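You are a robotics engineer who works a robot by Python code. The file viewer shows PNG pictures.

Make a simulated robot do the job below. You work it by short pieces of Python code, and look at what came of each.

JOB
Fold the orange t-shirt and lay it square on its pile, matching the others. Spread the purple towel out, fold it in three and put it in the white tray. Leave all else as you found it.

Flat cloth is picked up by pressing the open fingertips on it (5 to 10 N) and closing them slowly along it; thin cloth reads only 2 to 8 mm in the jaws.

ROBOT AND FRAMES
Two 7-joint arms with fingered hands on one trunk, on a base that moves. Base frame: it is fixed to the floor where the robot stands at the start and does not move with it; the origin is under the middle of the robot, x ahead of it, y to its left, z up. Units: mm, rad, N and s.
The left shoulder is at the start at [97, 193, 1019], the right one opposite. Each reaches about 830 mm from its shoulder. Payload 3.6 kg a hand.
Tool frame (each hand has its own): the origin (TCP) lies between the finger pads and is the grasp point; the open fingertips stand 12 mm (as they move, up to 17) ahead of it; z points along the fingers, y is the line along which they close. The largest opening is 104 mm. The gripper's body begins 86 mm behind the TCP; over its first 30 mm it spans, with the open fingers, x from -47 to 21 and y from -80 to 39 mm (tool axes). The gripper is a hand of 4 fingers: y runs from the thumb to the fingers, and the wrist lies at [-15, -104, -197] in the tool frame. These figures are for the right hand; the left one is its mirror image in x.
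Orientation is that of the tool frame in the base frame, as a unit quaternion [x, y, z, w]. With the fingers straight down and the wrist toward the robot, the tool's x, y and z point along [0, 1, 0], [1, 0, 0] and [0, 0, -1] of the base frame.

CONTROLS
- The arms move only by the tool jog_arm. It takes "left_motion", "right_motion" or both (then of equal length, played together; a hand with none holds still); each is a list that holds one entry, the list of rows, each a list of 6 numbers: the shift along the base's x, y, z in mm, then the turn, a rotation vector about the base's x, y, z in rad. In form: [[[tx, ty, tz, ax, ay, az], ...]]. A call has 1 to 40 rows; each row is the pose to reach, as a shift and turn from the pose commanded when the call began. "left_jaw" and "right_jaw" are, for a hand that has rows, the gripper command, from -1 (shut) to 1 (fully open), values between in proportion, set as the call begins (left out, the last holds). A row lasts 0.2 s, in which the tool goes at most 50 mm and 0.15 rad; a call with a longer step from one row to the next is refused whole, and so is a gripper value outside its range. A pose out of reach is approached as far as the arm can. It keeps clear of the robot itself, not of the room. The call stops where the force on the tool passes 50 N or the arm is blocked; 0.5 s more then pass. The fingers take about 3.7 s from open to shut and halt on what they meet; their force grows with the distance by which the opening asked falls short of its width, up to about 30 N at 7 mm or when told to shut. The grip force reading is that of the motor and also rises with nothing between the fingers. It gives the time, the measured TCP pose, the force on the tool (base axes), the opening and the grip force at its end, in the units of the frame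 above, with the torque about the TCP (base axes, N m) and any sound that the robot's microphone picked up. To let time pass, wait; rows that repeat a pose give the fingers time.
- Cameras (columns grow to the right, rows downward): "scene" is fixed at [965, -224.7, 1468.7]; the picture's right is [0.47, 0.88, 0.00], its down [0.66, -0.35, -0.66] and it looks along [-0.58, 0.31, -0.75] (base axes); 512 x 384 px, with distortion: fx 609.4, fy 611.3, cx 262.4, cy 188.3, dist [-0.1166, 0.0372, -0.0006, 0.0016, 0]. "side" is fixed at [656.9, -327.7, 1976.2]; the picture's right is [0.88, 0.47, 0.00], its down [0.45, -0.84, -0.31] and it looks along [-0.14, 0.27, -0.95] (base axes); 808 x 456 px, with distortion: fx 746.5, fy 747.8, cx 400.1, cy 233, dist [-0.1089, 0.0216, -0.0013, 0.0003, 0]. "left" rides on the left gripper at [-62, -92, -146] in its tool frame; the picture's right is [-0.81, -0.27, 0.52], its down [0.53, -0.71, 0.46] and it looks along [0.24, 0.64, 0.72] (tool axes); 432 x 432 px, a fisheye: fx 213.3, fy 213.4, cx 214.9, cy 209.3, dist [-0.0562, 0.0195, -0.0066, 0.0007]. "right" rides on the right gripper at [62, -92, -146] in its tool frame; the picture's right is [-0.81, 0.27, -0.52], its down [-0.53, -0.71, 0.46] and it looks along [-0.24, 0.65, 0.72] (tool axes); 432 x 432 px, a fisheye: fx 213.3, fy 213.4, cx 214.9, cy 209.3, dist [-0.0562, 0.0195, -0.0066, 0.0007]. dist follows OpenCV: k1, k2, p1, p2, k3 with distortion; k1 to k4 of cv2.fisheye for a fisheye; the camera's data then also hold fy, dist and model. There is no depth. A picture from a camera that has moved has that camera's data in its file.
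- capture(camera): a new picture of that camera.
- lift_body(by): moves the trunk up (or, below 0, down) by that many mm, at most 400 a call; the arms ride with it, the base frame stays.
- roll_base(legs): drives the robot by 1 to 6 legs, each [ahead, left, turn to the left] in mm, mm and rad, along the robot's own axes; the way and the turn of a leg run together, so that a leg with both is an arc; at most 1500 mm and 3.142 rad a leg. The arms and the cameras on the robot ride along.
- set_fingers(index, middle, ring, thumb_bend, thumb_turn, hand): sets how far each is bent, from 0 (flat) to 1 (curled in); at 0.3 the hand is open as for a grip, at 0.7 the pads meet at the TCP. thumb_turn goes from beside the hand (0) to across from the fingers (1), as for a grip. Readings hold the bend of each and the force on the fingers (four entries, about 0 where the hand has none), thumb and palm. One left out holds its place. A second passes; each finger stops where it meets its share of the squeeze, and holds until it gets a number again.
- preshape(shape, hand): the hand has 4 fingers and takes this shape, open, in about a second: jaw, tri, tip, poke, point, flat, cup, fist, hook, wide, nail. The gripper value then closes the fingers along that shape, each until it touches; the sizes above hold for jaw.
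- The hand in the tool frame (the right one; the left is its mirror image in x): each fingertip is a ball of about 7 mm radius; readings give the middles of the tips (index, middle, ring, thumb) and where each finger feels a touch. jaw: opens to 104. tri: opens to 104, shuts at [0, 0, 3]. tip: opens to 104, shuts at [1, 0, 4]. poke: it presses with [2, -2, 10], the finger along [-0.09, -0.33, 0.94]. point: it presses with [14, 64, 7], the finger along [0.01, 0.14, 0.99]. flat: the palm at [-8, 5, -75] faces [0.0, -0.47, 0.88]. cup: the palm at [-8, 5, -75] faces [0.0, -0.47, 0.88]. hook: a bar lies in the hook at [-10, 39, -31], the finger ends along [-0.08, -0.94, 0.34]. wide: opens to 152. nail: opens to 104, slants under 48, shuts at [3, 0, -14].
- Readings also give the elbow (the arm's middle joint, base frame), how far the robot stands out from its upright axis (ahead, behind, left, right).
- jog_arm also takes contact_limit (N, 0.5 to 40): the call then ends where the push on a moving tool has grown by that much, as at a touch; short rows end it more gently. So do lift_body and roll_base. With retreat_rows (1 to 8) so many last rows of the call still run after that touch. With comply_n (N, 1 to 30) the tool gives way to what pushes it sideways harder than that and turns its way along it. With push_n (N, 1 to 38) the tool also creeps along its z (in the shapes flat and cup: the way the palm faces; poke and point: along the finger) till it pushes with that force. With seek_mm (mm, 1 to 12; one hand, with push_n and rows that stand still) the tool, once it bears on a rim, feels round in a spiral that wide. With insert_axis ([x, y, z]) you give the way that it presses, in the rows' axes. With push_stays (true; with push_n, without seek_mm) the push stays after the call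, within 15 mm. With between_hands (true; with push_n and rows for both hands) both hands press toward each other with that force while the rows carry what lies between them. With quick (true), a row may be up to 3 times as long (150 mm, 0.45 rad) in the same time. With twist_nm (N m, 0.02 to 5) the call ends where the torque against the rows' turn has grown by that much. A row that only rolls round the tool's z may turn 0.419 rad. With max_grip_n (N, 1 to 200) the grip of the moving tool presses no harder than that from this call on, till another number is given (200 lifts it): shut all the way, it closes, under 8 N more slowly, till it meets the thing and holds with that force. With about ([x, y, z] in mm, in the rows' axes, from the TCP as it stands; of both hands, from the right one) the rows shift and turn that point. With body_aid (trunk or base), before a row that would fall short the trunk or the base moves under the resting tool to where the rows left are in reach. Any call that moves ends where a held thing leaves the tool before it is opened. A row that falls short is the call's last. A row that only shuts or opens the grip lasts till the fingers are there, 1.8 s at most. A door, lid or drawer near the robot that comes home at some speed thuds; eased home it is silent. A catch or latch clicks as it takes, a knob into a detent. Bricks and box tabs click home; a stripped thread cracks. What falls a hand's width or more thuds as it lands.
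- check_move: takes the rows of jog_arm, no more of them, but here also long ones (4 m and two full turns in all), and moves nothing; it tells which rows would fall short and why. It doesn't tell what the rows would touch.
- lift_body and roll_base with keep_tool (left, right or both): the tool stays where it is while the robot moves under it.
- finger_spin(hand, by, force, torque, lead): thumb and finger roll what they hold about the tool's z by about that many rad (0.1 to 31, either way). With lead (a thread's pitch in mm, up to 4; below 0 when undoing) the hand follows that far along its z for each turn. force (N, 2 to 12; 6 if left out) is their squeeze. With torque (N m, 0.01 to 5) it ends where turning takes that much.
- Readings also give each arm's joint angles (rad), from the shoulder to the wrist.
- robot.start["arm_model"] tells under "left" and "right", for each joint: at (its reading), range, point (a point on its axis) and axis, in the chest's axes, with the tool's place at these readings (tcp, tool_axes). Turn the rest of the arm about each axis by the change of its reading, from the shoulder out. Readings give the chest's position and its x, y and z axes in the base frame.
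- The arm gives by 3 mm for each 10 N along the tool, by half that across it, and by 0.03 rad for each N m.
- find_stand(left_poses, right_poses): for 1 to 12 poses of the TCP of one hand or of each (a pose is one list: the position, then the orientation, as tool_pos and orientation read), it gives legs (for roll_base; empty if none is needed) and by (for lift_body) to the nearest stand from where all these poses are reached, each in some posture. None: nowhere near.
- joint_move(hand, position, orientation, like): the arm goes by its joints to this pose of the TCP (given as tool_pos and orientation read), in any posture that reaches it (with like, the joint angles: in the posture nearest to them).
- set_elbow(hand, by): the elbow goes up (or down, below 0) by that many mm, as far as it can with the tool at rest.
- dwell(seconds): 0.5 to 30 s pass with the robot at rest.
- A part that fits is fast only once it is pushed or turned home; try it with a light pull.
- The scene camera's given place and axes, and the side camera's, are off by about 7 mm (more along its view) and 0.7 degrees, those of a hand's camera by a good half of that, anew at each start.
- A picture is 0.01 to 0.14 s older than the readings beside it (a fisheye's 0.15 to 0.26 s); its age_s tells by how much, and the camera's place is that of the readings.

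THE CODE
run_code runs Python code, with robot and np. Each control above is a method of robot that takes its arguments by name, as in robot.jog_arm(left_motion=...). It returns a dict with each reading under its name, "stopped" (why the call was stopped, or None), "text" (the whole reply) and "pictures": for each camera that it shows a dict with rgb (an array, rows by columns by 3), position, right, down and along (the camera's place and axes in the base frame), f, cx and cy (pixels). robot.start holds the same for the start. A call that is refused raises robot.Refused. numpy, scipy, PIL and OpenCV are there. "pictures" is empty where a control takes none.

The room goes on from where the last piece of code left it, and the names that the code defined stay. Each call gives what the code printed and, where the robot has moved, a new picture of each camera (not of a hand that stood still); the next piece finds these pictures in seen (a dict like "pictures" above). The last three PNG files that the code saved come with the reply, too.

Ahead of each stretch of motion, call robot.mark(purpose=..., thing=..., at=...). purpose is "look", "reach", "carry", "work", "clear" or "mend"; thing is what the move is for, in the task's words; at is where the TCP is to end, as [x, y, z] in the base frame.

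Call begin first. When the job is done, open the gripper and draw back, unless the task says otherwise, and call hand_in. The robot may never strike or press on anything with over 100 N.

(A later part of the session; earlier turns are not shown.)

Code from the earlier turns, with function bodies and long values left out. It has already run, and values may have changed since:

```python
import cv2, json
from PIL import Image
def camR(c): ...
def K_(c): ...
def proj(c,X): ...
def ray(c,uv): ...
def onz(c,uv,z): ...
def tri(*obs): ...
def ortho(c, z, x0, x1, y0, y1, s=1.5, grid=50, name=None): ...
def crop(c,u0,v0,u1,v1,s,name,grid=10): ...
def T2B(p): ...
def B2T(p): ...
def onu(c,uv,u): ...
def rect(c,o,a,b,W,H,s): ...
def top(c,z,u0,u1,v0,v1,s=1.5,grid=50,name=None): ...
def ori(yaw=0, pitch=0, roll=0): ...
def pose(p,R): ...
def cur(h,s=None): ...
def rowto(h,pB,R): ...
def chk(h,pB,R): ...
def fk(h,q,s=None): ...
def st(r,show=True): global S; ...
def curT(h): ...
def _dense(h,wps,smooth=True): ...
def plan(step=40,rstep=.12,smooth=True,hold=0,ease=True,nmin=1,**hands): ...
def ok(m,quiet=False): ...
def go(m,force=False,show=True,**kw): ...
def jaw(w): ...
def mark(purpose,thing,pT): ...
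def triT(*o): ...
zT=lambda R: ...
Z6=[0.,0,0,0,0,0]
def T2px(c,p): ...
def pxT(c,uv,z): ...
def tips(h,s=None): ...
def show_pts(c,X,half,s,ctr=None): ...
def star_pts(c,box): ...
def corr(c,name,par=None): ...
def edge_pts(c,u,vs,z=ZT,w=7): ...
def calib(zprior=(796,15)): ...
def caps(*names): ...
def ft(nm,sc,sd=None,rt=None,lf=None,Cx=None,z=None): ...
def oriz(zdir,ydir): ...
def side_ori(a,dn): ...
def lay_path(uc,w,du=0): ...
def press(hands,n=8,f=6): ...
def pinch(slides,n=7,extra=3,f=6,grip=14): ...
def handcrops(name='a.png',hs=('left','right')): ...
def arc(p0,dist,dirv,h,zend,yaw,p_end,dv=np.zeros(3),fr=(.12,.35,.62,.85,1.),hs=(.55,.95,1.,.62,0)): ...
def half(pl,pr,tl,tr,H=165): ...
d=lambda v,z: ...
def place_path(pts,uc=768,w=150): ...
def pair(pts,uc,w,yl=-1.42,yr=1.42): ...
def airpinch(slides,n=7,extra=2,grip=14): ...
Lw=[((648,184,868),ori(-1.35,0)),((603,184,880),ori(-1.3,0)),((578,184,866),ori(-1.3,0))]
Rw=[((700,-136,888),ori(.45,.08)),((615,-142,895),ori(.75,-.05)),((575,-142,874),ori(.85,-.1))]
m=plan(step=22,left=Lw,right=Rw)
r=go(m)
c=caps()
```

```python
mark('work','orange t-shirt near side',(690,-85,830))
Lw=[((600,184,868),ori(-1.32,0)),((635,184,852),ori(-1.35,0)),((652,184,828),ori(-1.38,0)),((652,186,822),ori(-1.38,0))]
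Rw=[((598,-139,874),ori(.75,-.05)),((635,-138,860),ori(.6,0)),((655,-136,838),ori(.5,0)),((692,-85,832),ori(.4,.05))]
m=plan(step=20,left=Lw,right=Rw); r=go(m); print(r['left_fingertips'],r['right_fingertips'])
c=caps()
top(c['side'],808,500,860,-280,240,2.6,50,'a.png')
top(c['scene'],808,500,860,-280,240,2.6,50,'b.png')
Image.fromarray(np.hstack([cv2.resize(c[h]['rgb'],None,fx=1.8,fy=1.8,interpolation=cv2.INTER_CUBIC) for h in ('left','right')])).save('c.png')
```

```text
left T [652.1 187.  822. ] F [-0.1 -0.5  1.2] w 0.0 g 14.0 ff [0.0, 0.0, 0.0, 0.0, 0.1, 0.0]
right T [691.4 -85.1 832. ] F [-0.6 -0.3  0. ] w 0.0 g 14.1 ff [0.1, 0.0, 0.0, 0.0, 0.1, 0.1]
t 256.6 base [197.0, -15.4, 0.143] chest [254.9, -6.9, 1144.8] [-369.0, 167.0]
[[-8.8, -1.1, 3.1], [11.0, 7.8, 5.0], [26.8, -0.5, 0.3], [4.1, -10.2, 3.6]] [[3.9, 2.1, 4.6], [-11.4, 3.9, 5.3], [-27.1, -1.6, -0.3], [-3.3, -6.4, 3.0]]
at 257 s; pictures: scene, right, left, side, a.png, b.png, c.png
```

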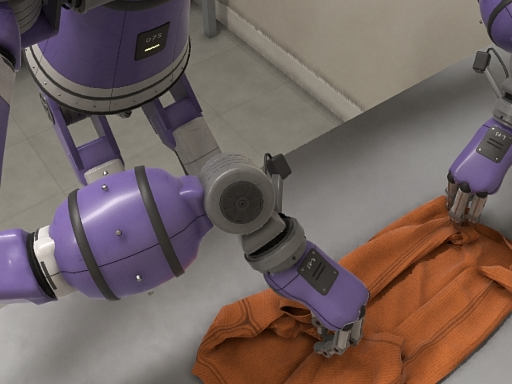

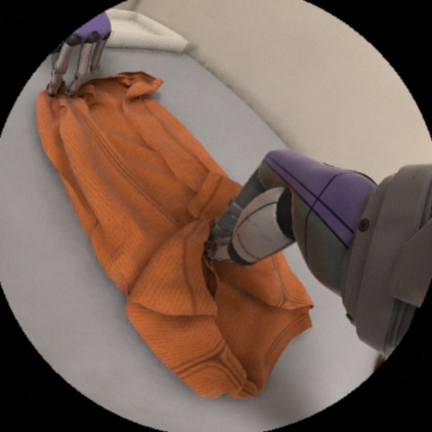

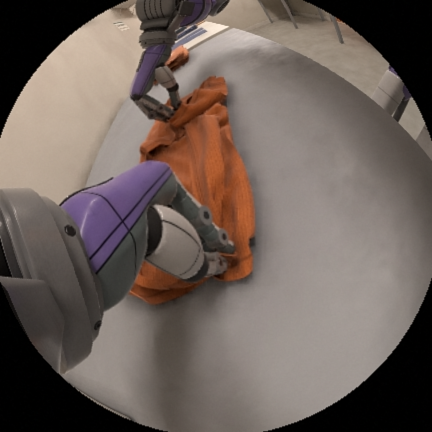

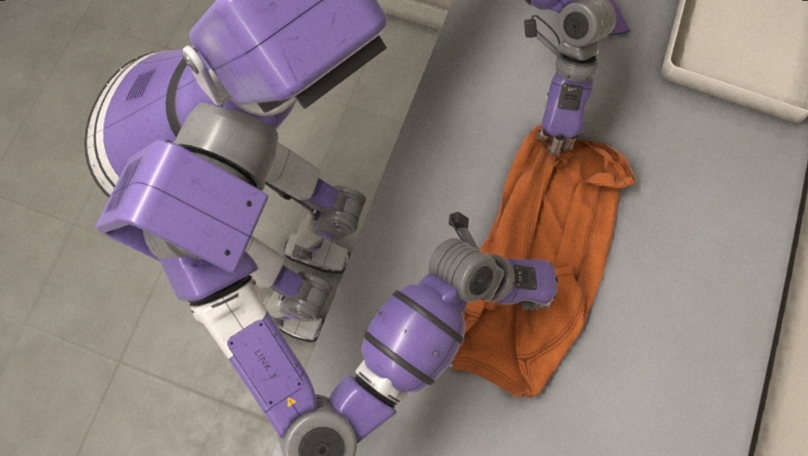

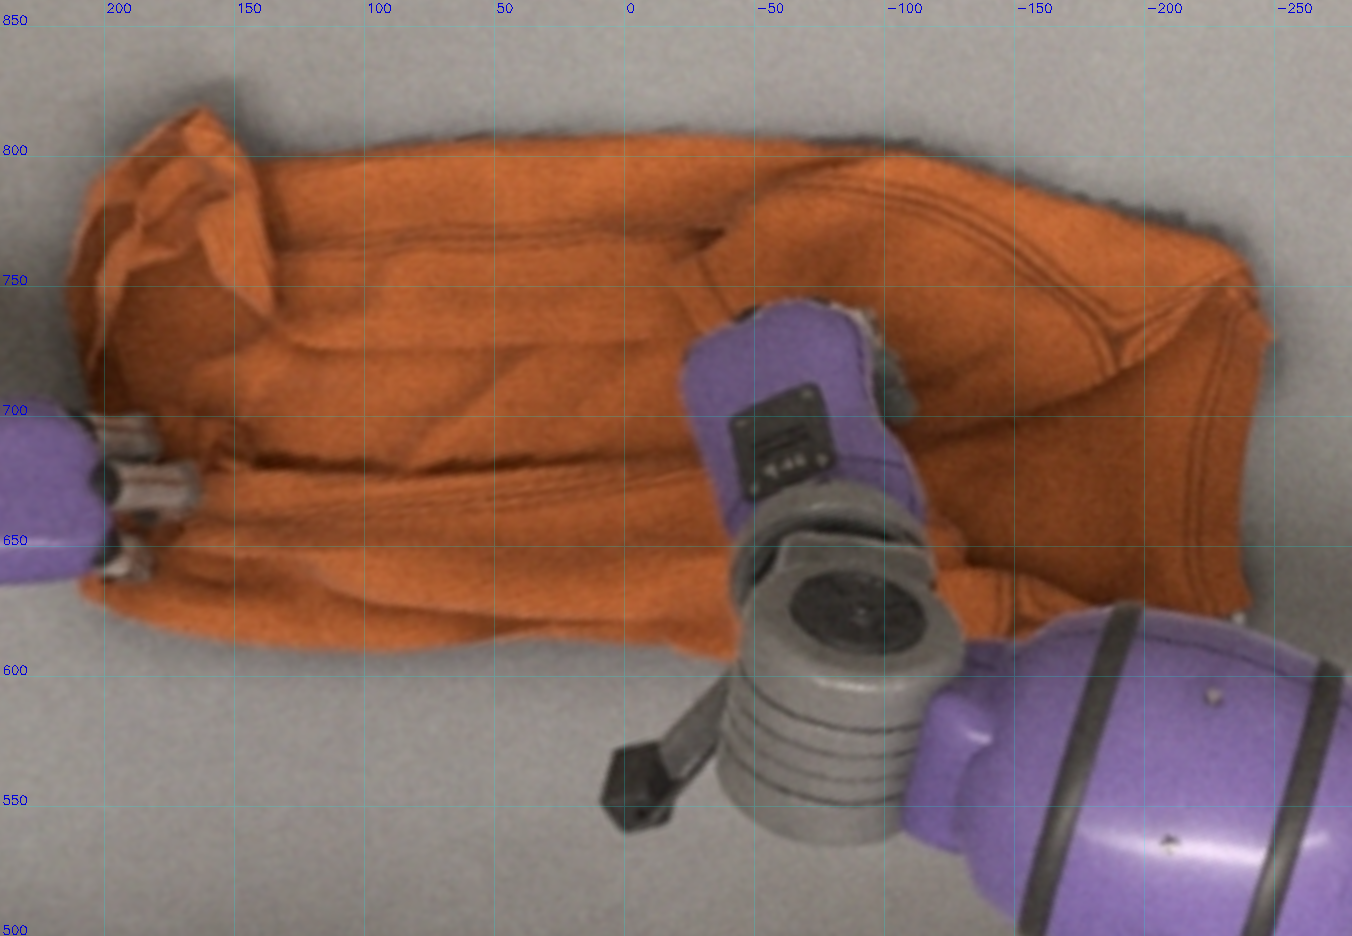

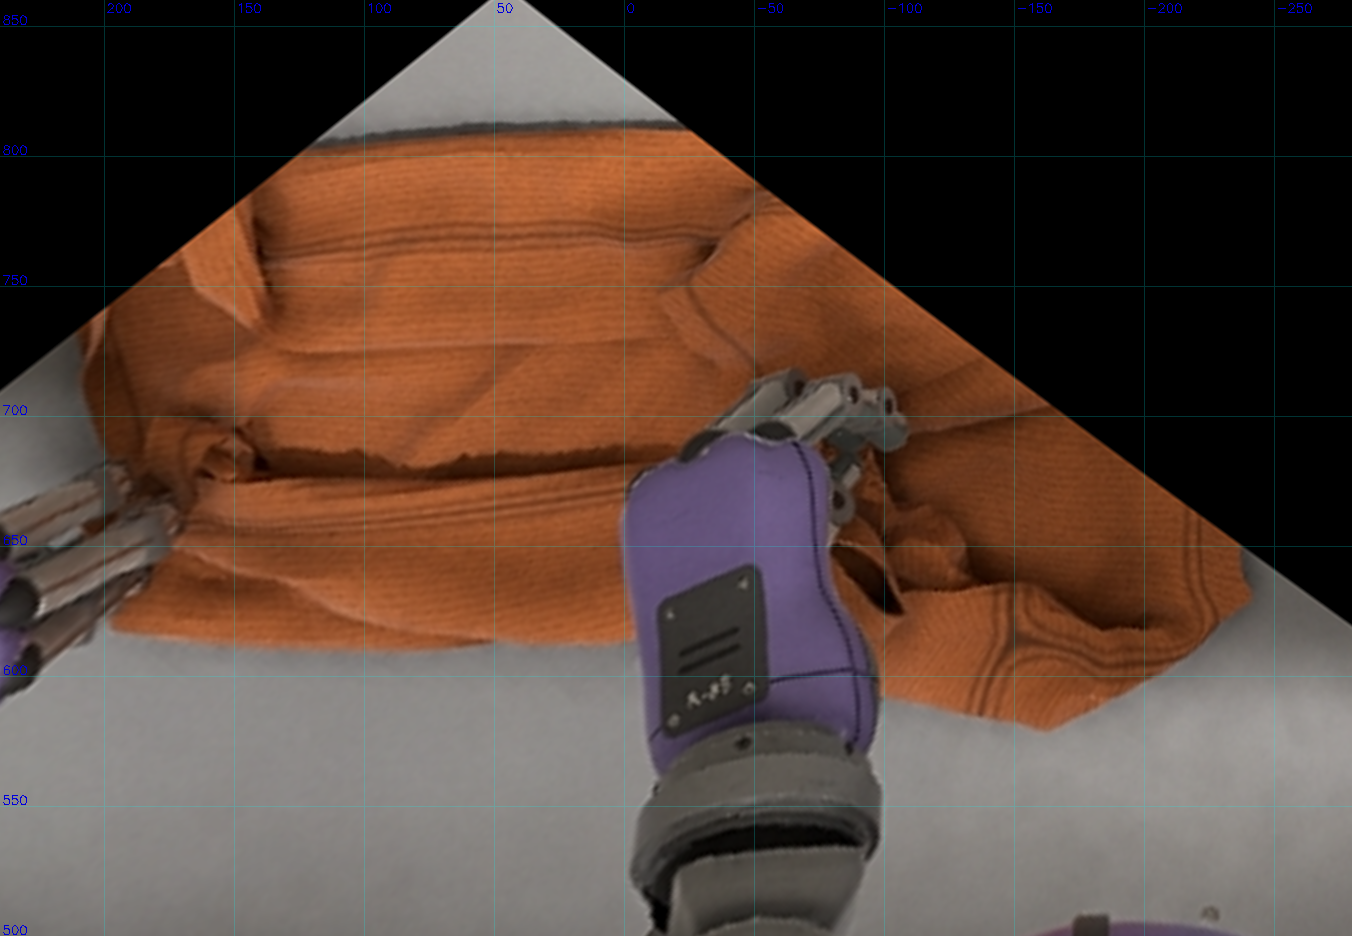

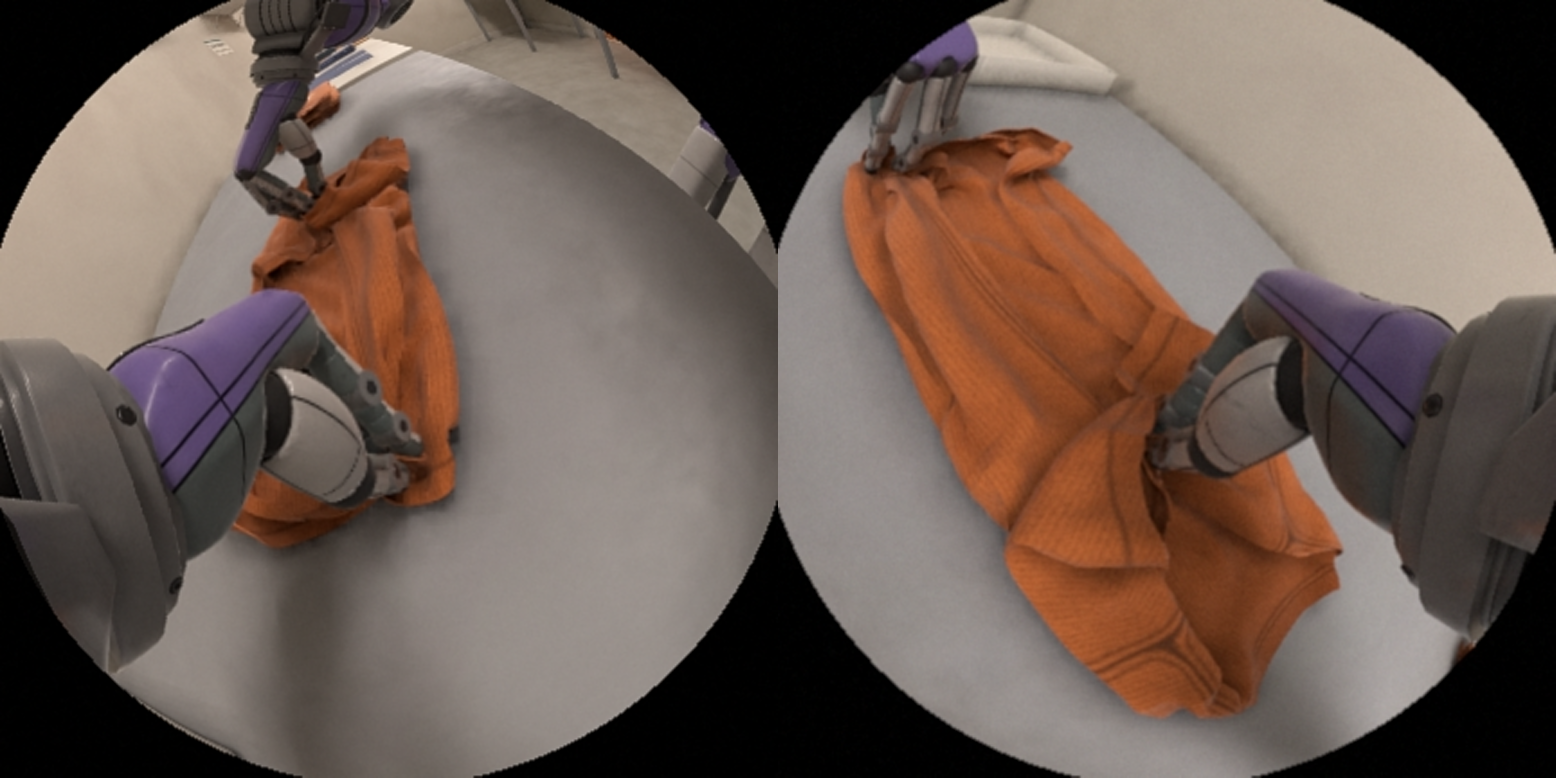

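```python
mark('mend','orange t-shirt shoulders',(610,-200,900))
r=st(robot.jog_arm(left_motion=[[Z6]],right_motion=[[Z6]],left_jaw=jaw(30),right_jaw=jaw(30)))
pl,Rl=curT('left'); pr,Rr=curT('right')
m=plan(step=40,left=[(pl+[0,0,50],Rl),((730,110,930),ori(-1.35,0)),((790,40,940),ori(-1.3,.05))],
 right=[(pr+[0,0,50],Rr),((650,-170,925),ori(.9,0)),((605,-235,915),ori(1.3,0))])
r=go(m,left_jaw=jaw(36),right_jaw=jaw(36))
c=caps()
top(c['side'],812,540,820,-280,-20,4,20,'a.png')
top(c['scene'],812,540,820,-280,-20,4,20,'b.png')
Image.fromarray(np.hstack([cv2.resize(c[h]['rgb'],None,fx=1.8,fy=1.8,interpolation=cv2.INTER_CUBIC) for h in ('left','right')])).save('c.png')
```

```text
left T [652.  187.1 821.7] F [0.2 0.4 0.2] w 32.2 g 0.1 ff [0.0, 0.0, 0.0, 0.0, 0.0, 0.0]
right T [691.2 -85.1 832. ] F [-0.5 -0.   0. ] w 31.7 g 0.0 ff [0.1, 0.0, 0.0, 0.1, 0.0, 0.0]
t 258.1 base [197.0, -15.4, 0.143] chest [255.0, -6.8, 1144.8] [-369.0, 167.0]
left T [790.2  39.9 939.9] F [ 0.1 -0.  -0.2] w 36.1 g 0.0 ff [0.1, 0.1, 0.0, 0.1, 0.0, 0.1]
right T [ 604.7 -234.6  915.1] F [-0.3  0.   0. ] w 36.7 g 0.1 ff [0.1, 0.0, 0.0, 0.1, 0.0, 0.1]
t 260.7 base [197.0, -15.4, 0.143] chest [254.8, -6.6, 1145.8] [-369.0, 167.0]
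at 261 s; pictures: scene, right, left, side, a.png, b.png, c.png
```

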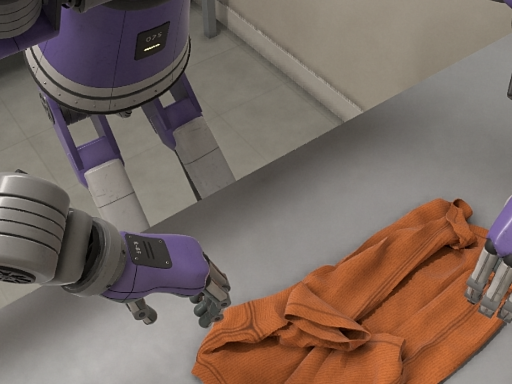

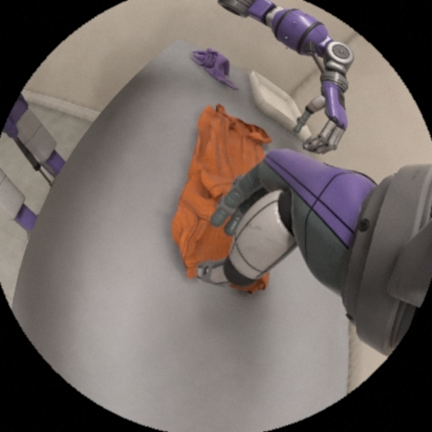

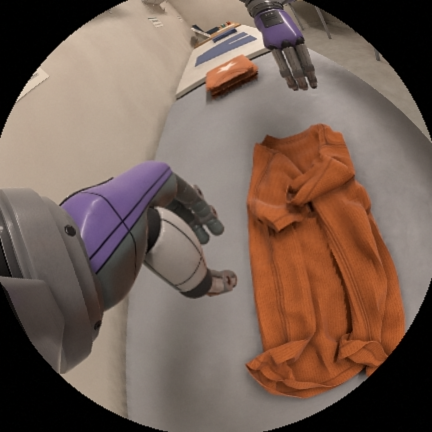

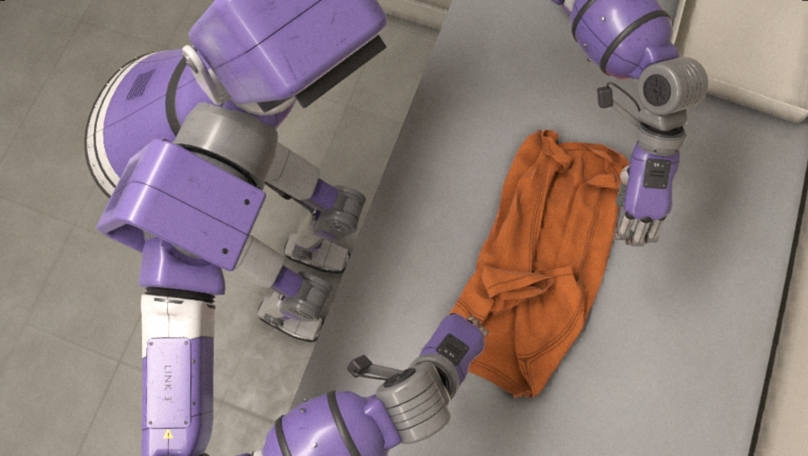

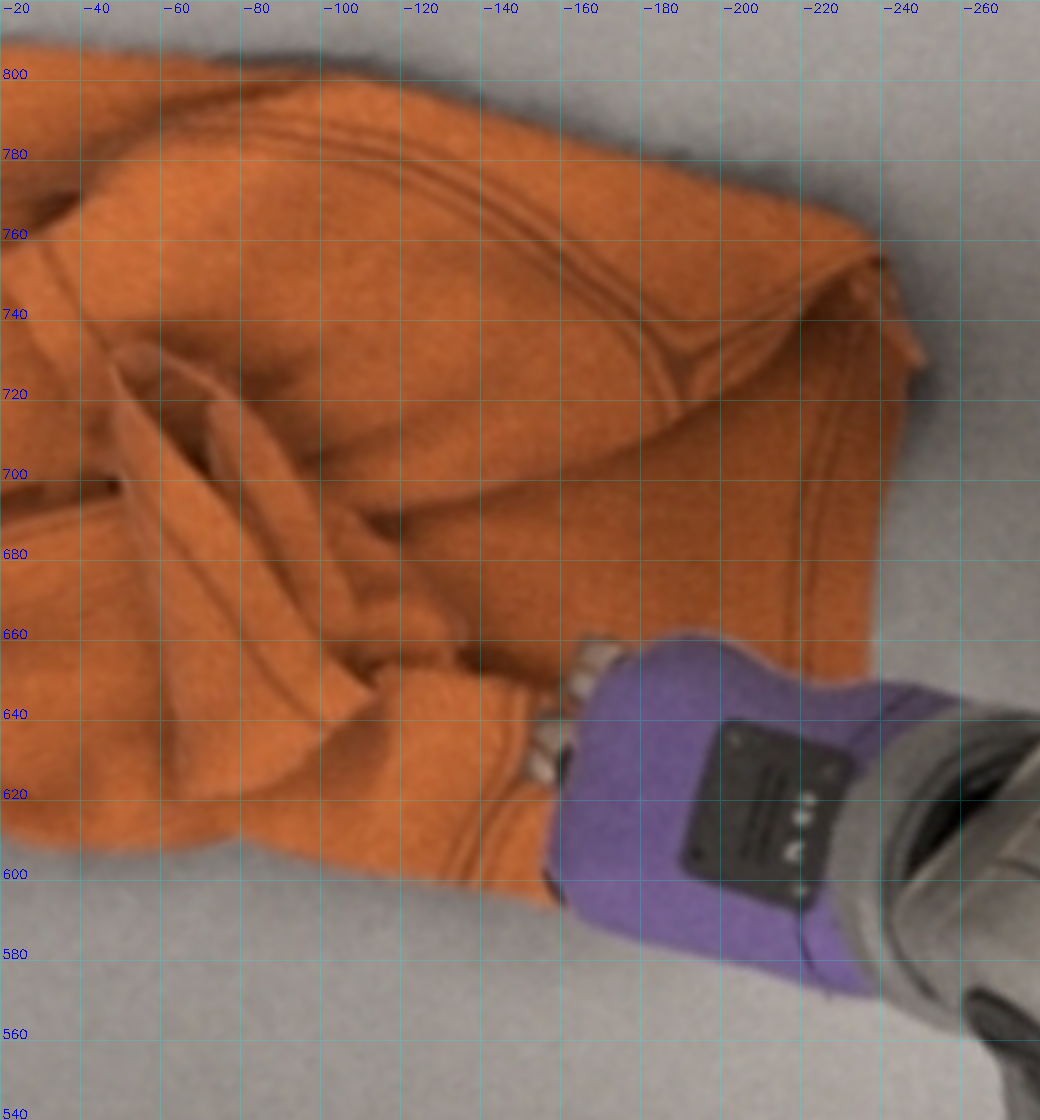

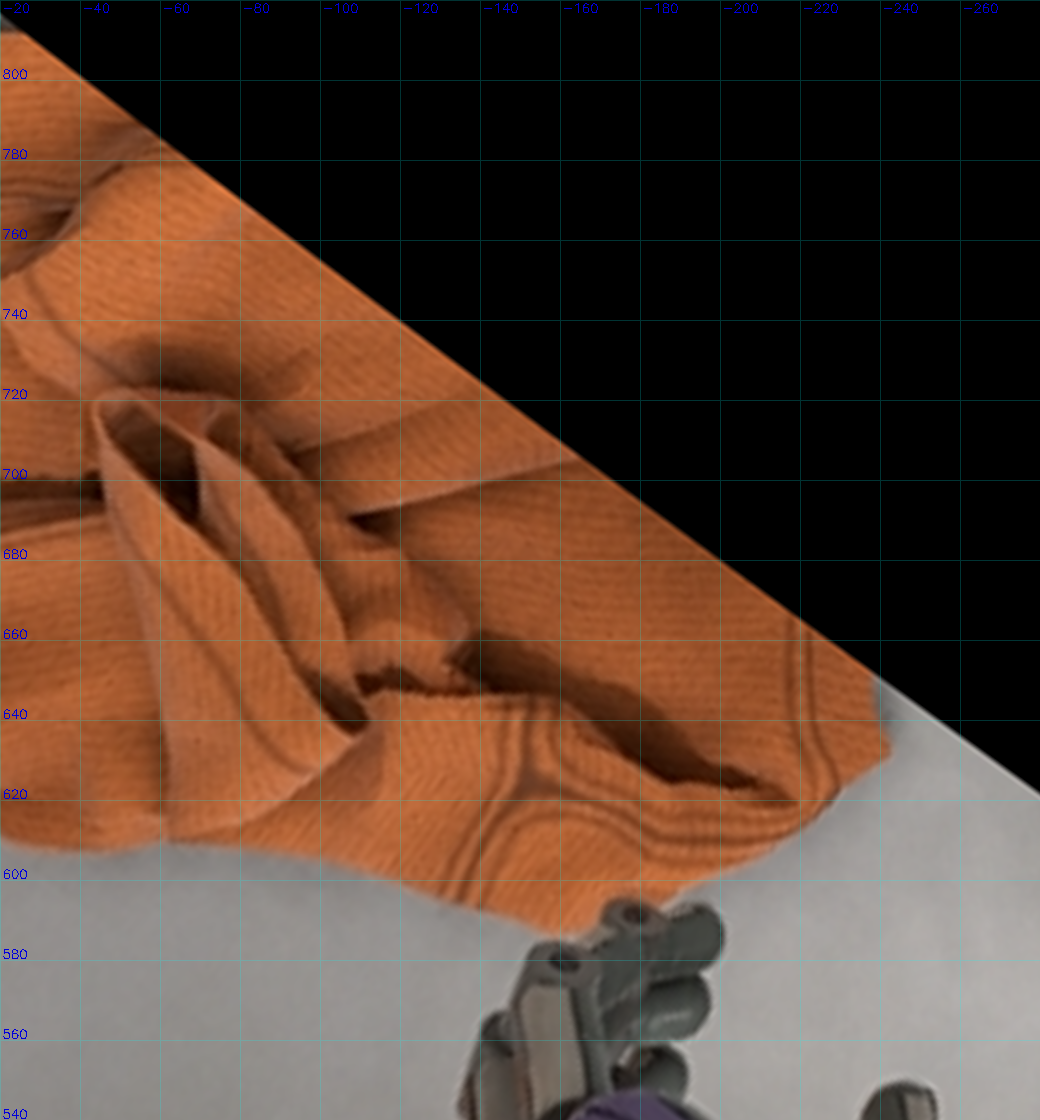

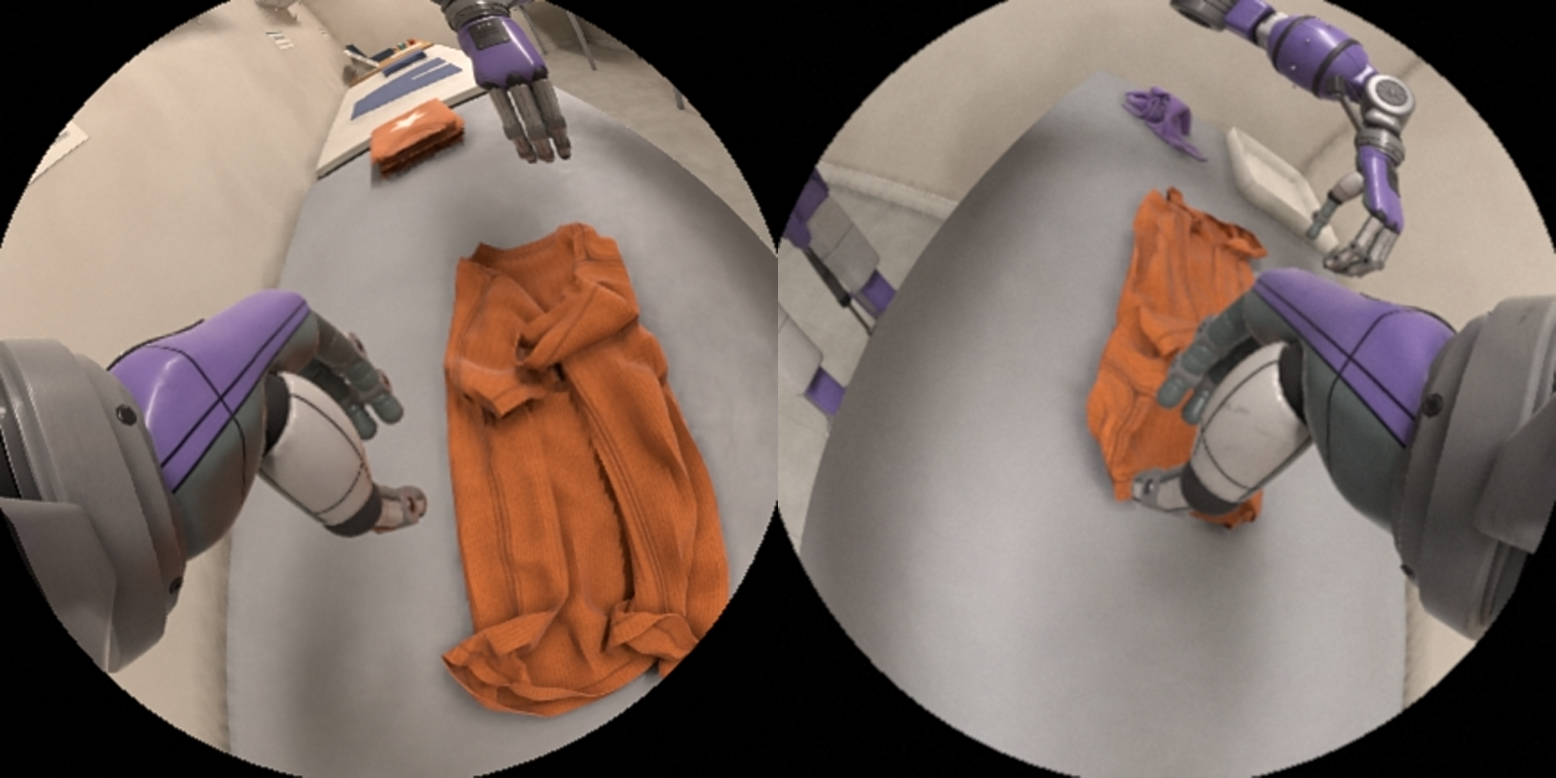

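```python
print('junction',triT((c['scene'],(250,323.5)),(c['left'],(334,143))))
crop(c['scene'],190,270,330,384,7,'b.png')
mark('reach','orange t-shirt near shoulder',(630,-156,828))
m=plan(step=35,rstep=.14,right=[((622,-180,895),ori(.6,0)),((630,-156,862),ori(.05,0))])
r=go(m,right_jaw=jaw(38))
c=caps('right')
top(c['right'],825,560,720,-240,-80,5,20,'a.png')
```

```text
junction (array([ 620.5, -152.2,  817.5]), [2.6, 2.6])
left T [790.   40.1 940. ] F [ 0.1  0.2 -0.3] w 36.1 g 0.1 ff [0.0, 0.1, 0.0, 0.0, 0.0, 0.0]
right T [ 630.5 -156.4  862.1] F [-0.5 -0.   0. ] w 38.7 g 0.1 ff [0.0, 0.0, 0.0, 0.0, 0.0, 0.0]
t 263.0 base [197.0, -15.4, 0.143] chest [254.9, -6.7, 1145.4] [-369.0, 167.0]
at 263 s; pictures: scene, right, side, b.png, a.png
```

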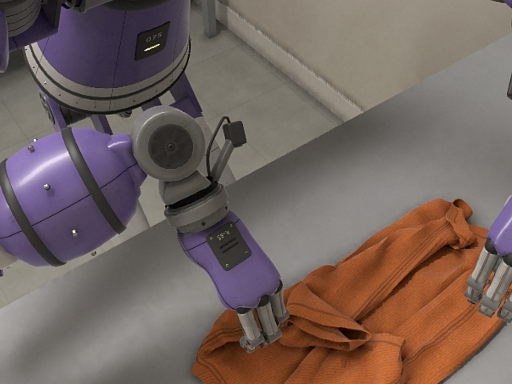

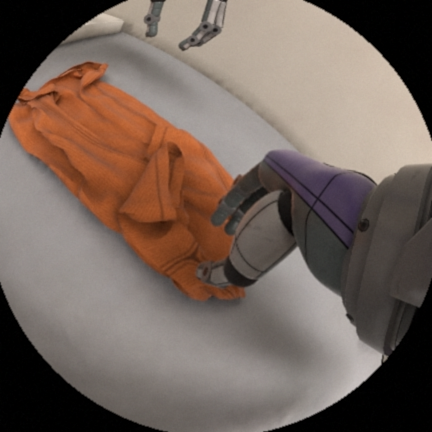

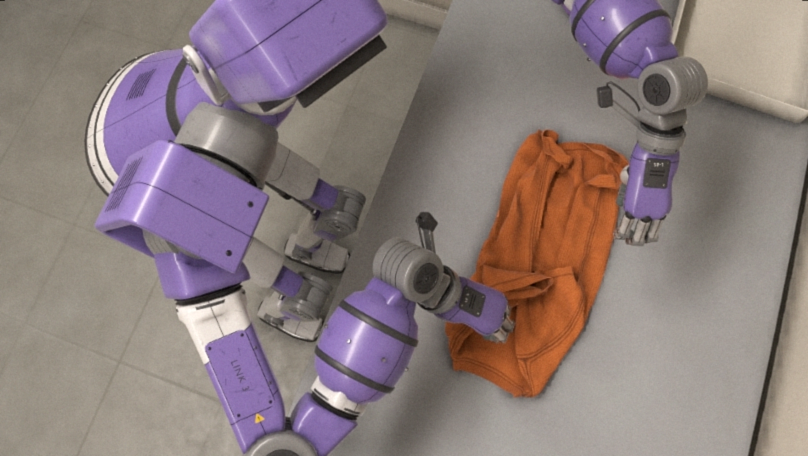

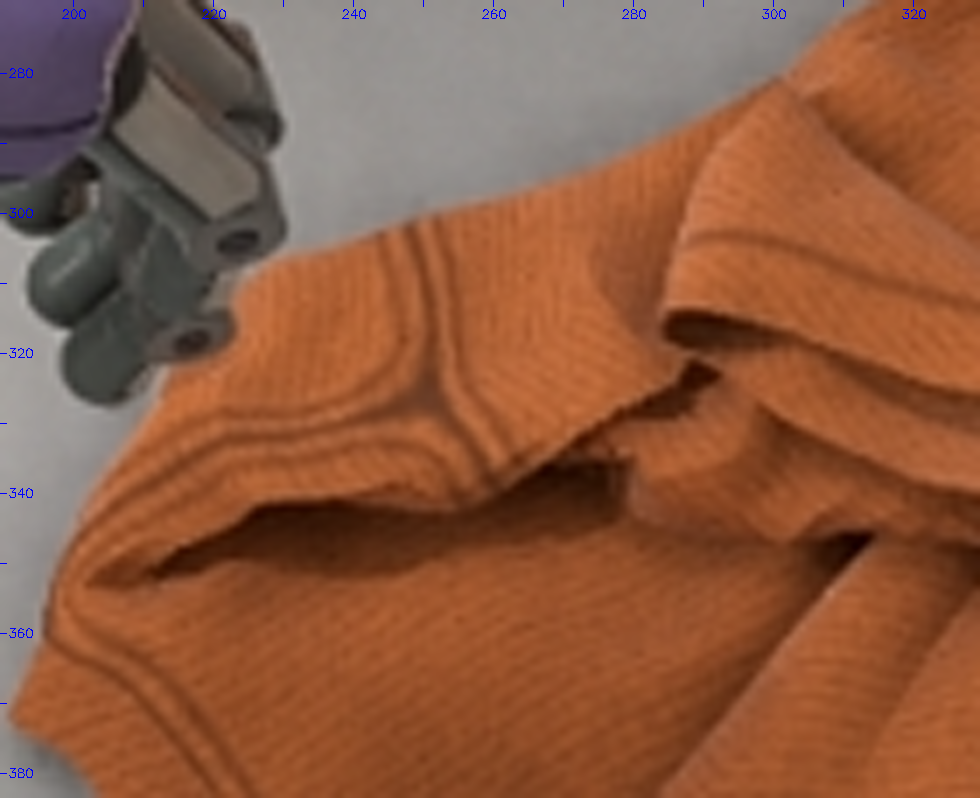

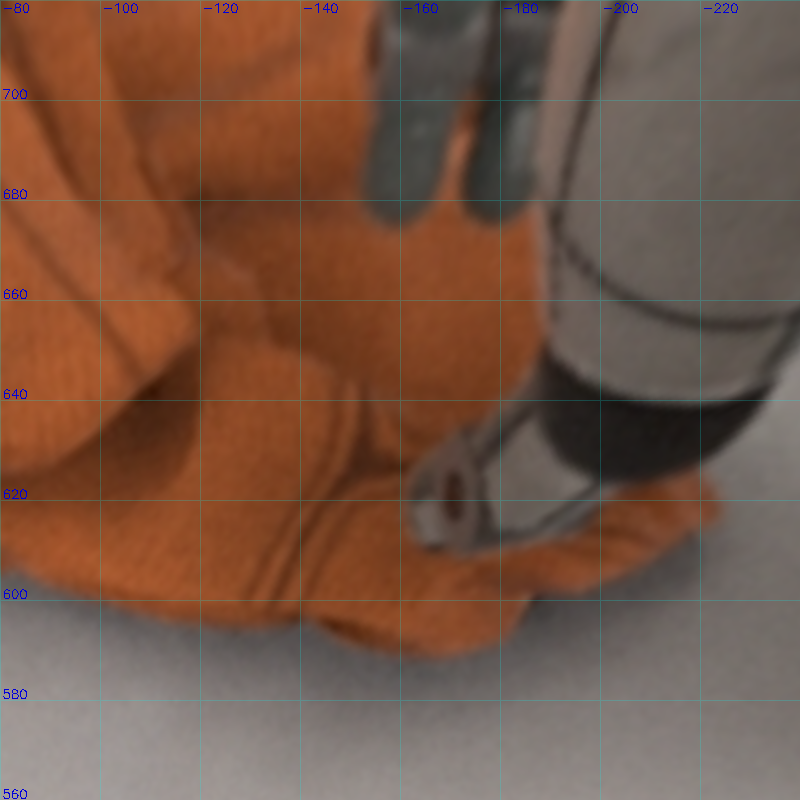

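```python
m=plan(step=22,right=[((633,-151,820),ori(.05,0))]); r=go(m)
r=airpinch({'right':(-8,0,0)})
mark('work','orange t-shirt near shoulder',(570,-205,870))
m=plan(step=25,right=[((620,-156,850),ori(.15,0)),((590,-185,872),ori(.7,-.05)),((562,-205,868),ori(1.2,-.1))]); r=go(m); print(r['right_fingertips'])
c=caps()
top(c['side'],812,520,820,-280,-20,3.5,20,'a.png')
Image.fromarray(np.hstack([cv2.resize(c[h]['rgb'],None,fx=1.8,fy=1.8,interpolation=cv2.INTER_CUBIC) for h in ('left','right')])).save('c.png')
```

```text
left T [790.   40.1 939.9] F [ 0.1  0.2 -0.3] w 36.1 g 0.1 ff [0.0, 0.1, 0.0, 0.0, 0.0, 0.0]
right T [ 633.4 -150.8  819.4] F [-0.4 -0.1  0.3] w 38.7 g 0.0 ff [0.0, 0.1, 0.0, 0.1, 0.0, 0.1]
t 264.0 base [197.0, -15.4, 0.143] chest [254.9, -6.8, 1145.5] [-369.0, 167.0]
left T [790.   40.1 939.8] F [ 0.1 -0.  -0.3] w 36.1 g 0.0 ff [0.0, 0.0, 0.0, 0.1, 0.1, 0.0]
right T [ 625.3 -151.3  820. ] F [0.1 0.2 0.8] w 0.0 g 13.6 ff [0.1, 0.0, 0.0, 0.1, 0.0, 0.0]
t 266.3 base [197.0, -15.4, 0.143] chest [254.9, -6.8, 1145.4] [-369.0, 167.0]
right [[5.9, 6.8, 3.8], [-11.4, 2.4, 5.0], [-28.2, -0.2, -0.5], [-0.6, -9.6, 4.2]]
left T [790.   40.1 939.8] F [ 0.2  0.2 -0.2] w 36.1 g 0.0 ff [0.0, 0.0, 0.0, 0.0, 0.1, 0.0]
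right T [ 561.2 -204.9  867.8] F [-0.2  0.3  0. ] w 0.0 g 14.2 ff [0.0, 0.1, 0.0, 0.0, 0.0, 0.0]
t 269.3 base [197.1, -15.4, 0.143] chest [254.8, -6.8, 1146.1] [-369.0, 167.0]
[[7.9, 4.9, 4.3], [-10.9, 2.2, 5.8], [-28.2, -0.2, -0.5], [-0.8, -9.5, 4.7]]
at 270 s; pictures: scene, right, side, a.png, c.png
```

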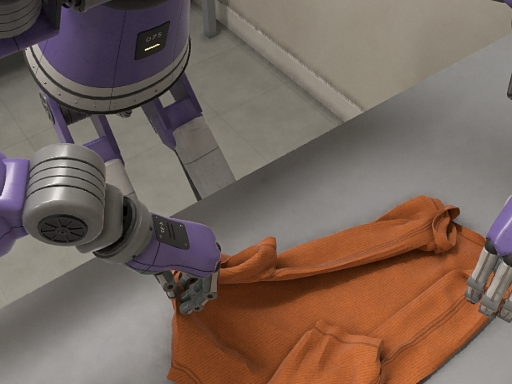

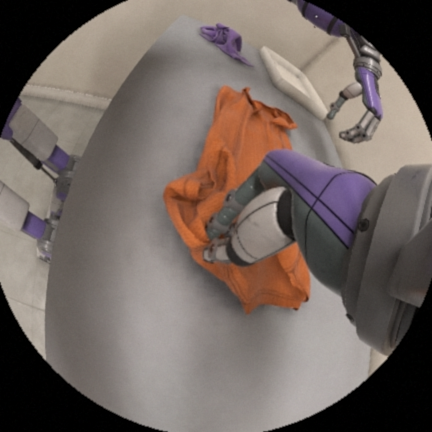

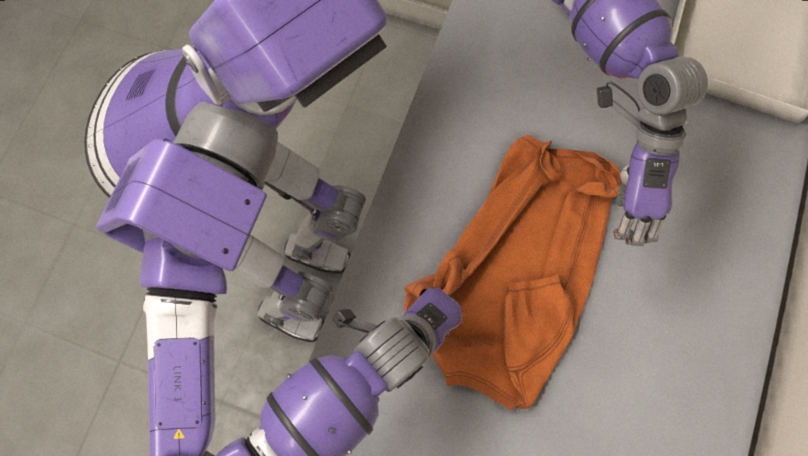

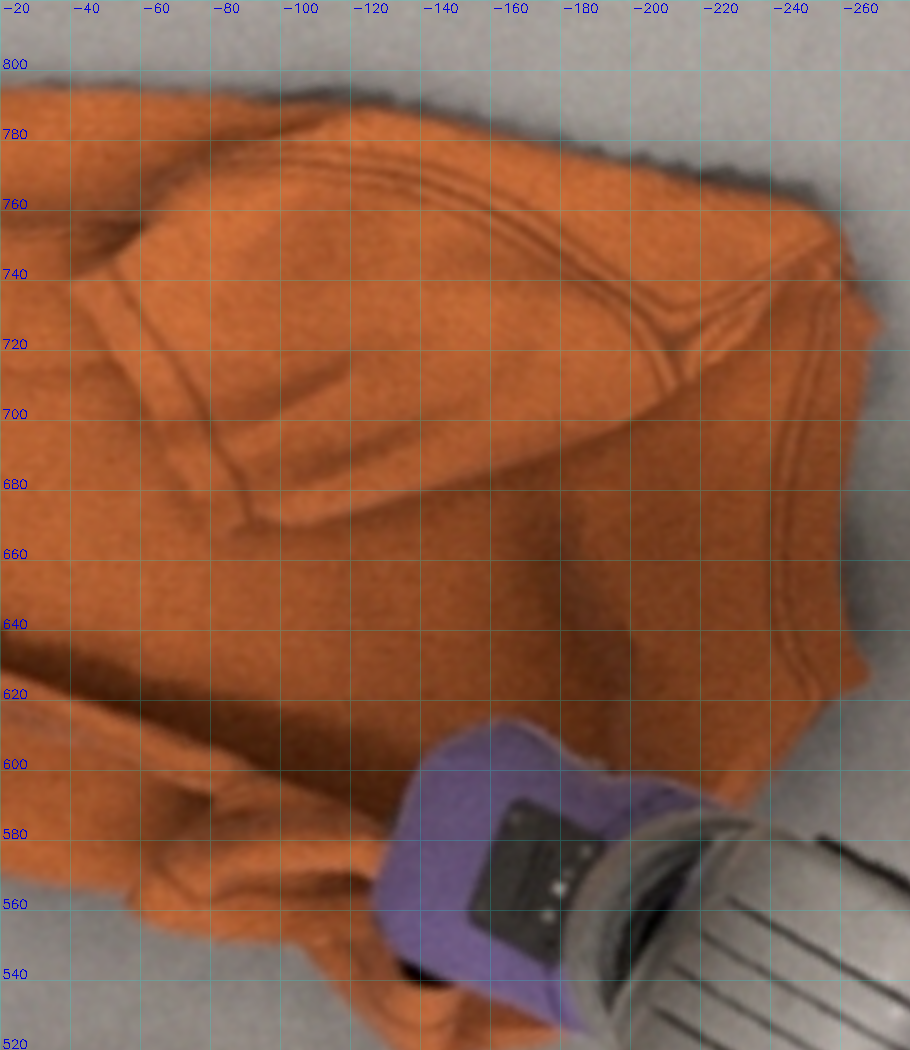

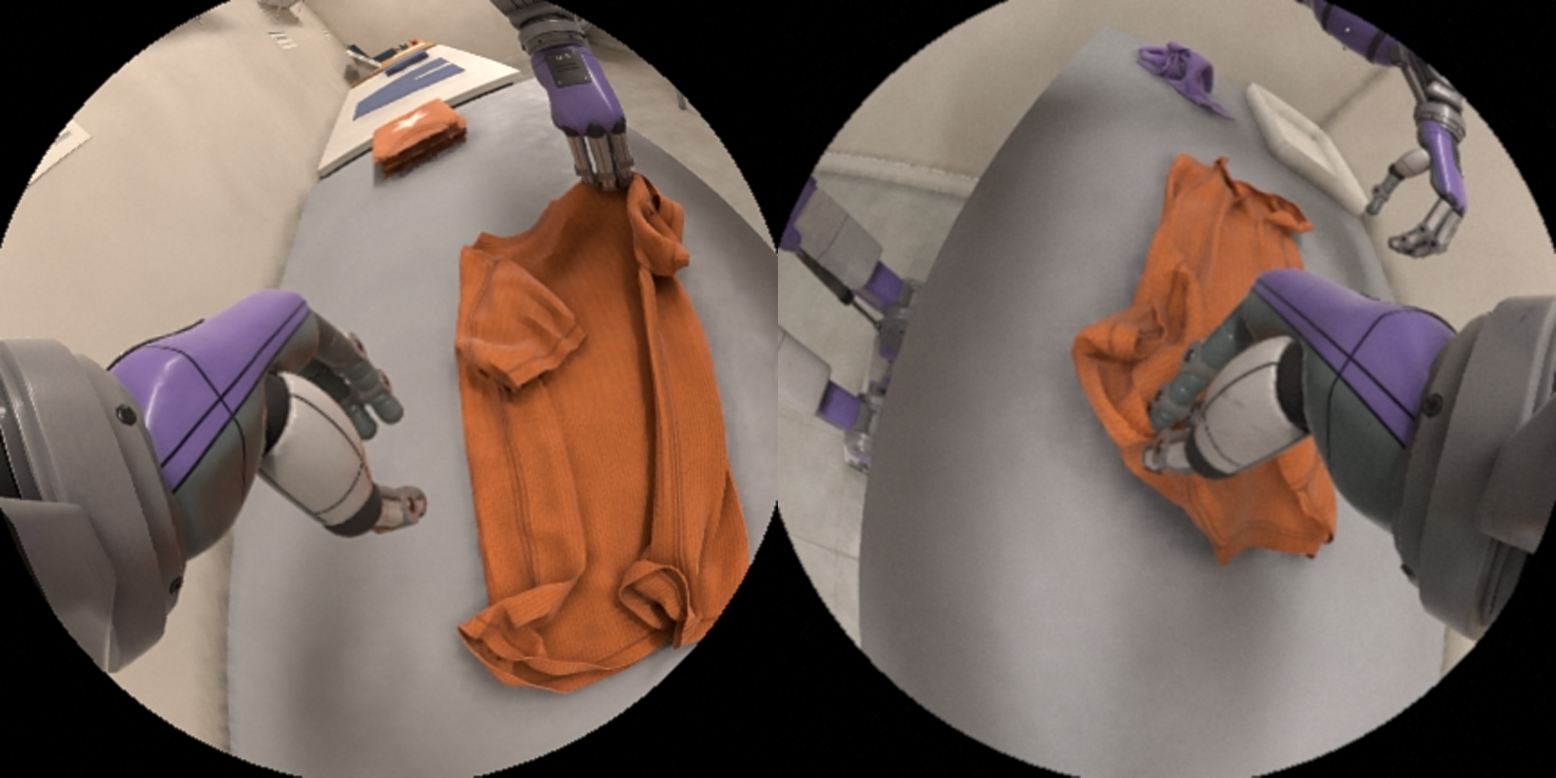

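```python
for yl in (-.5,-.7,-.9,-1.1):
  for (pR,oR) in [((552,-222,845),ori(1.45,-.1,0)),((552,-222,845),ori(1.45,0,-.3)),((552,-222,845),ori(1.45,0,.3))]:
    m=plan(step=40,left=[((750,-110,915),ori((yl-1.3)/2,0)),((720,-210,865),ori(yl,0)),((720,-210,814),ori(yl,0))],right=[(pR,oR)]*3)
    t=robot.check_move(**m)['text']; print(yl,zT(oR).round(2),t[:230].replace('\n',' '))
```

```text
-0.5 [-0.01 -0.1  -1.  ] every row is in reach left fingertips at the last pose, as now bent (base frame): [[763.0, -122.0, 810.0], [769.0, -106.0, 810.0], [775.0, -90.0, 814.0], [718.0, -98.0, 811.0]] right fingertips at the last pose, as now bent (base 
-0.5 [ 0.29 -0.04 -0.96] every row is in reach left fingertips at the last pose, as now bent (base frame): [[763.0, -122.0, 810.0], [769.0, -106.0, 810.0], [775.0, -90.0, 814.0], [718.0, -98.0, 811.0]] right fingertips at the last pose, as now bent (base 
-0.5 [-0.29  0.04 -0.96] every row is in reach left fingertips at the last pose, as now bent (base frame): [[763.0, -122.0, 810.0], [769.0, -106.0, 810.0], [775.0, -90.0, 814.0], [718.0, -98.0, 811.0]] right fingertips at the last pose, as now bent (base 
-0.7 [-0.01 -0.1  -1.  ] every row is in reach left fingertips at the last pose, as now bent (base frame): [[760.0, -126.0, 810.0], [769.0, -111.0, 810.0], [778.0, -97.0, 814.0], [720.0, -94.0, 811.0]] right fingertips at the last pose, as now bent (base 
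-0.7 [ 0.29 -0.04 -0.96] every row is in reach left fingertips at the last pose, as now bent (base frame): [[760.0, -126.0, 810.0], [769.0, -111.0, 810.0], [778.0, -97.0, 814.0], [720.0, -94.0, 811.0]] right fingertips at the last pose, as now bent (base 
-0.7 [-0.29  0.04 -0.96] every row is in reach left fingertips at the last pose, as now bent (base frame): [[760.0, -126.0, 810.0], [769.0, -111.0, 810.0], [778.0, -97.0, 814.0], [720.0, -94.0, 811.0]] right fingertips at the last pose, as now bent (base 
-0.9 [-0.01 -0.1  -1.  ] every row is in reach left fingertips at the last pose, as now bent (base frame): [[756.0, -129.0, 810.0], [768.0, -117.0, 810.0], [779.0, -104.0, 814.0], [723.0, -90.0, 811.0]] right fingertips at the last pose, as now bent (base
-0.9 [ 0.29 -0.04 -0.96] every row is in reach left fingertips at the last pose, as now bent (base frame): [[756.0, -129.0, 810.0], [768.0, -117.0, 810.0], [779.0, -104.0, 814.0], [723.0, -90.0, 811.0]] right fingertips at the last pose, as now bent (base
-0.9 [-0.29  0.04 -0.96] every row is in reach left fingertips at the last pose, as now bent (base frame): [[756.0, -129.0, 810.0], [768.0, -117.0, 810.0], [779.0, -104.0, 814.0], [723.0, -90.0, 811.0]] right fingertips at the last pose, as now bent (base
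-1.1 [-0.01 -0.1  -1.  ] every row is in reach left fingertips at the last pose, as now bent (base frame): [[751.0, -131.0, 810.0], [765.0, -122.0, 810.0], [779.0, -112.0, 814.0], [727.0, -86.0, 811.0]] right fingertips at the last pose, as now bent (base
-1.1 [ 0.29 -0.04 -0.96] every row is in reach left fingertips at the last pose, as now bent (base frame): [[751.0, -131.0, 810.0], [765.0, -122.0, 810.0], [779.0, -112.0, 814.0], [727.0, -86.0, 811.0]] right fingertips at the last pose, as now bent (base
-1.1 [-0.29  0.04 -0.96] every row is in reach left fingertips at the last pose, as now bent (base frame): [[751.0, -131.0, 810.0], [765.0, -122.0, 810.0], [779.0, -112.0, 814.0], [727.0, -86.0, 811.0]] right fingertips at the last pose, as now bent (base
at 270 s; pictures: scene, side
```

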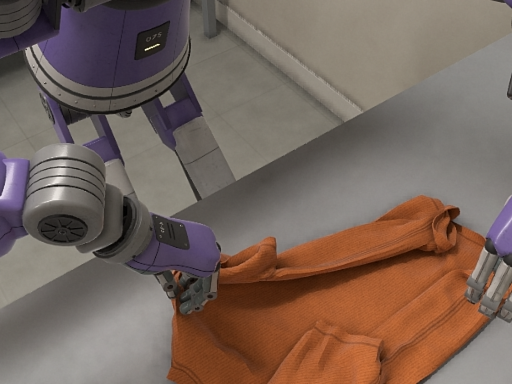

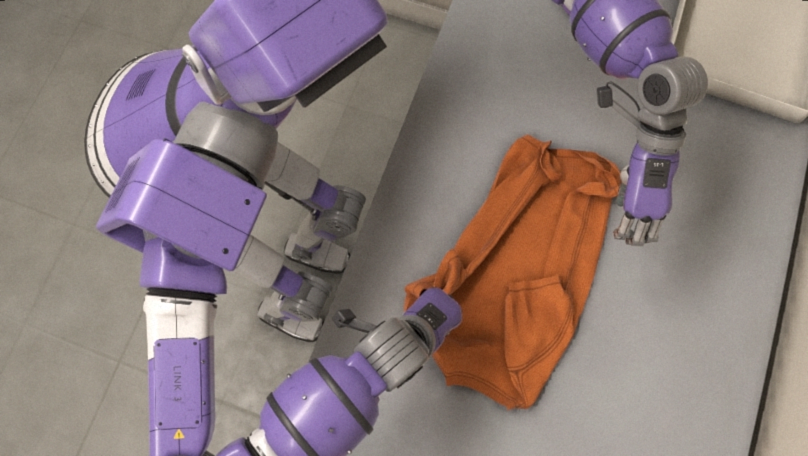

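```python
mark('reach','orange t-shirt far shoulder',(719,-207,814))
pr,Rr=curT('right'); oR=ori(1.45,0,-.35)
m=plan(step=40,left=[((750,-110,915),ori(-.95,0)),((720,-205,865),ori(-.55,0)),((719,-207,826),ori(-.55,0))],right=[((558,-207,858),ori(1.35,-.05,-.2)),((556,-208,850),oR),((556,-208,850),oR)])
r=go(m,left_jaw=jaw(30))
c=handcrops('a.png'); top(c['left'],810,660,800,-280,-140,6,20,'b.png')
```

```text
left T [ 718.6 -207.3  825.6] F [ 0.1 -0.2 -0.5] w 29.6 g 0.0 ff [0.1, 0.0, 0.0, 0.0, 0.1, 0.0]
right T [ 556.4 -208.3  849.9] F [-0.5  0.3 -0.1] w 0.0 g 14.0 ff [0.0, 0.0, 0.0, 0.0, 0.0, 0.1]
t 272.1 base [197.0, -15.5, 0.143] chest [254.7, -6.9, 1146.3] [-369.0, 167.0]
at 272 s; pictures: scene, right, left, side, a.png, b.png
```

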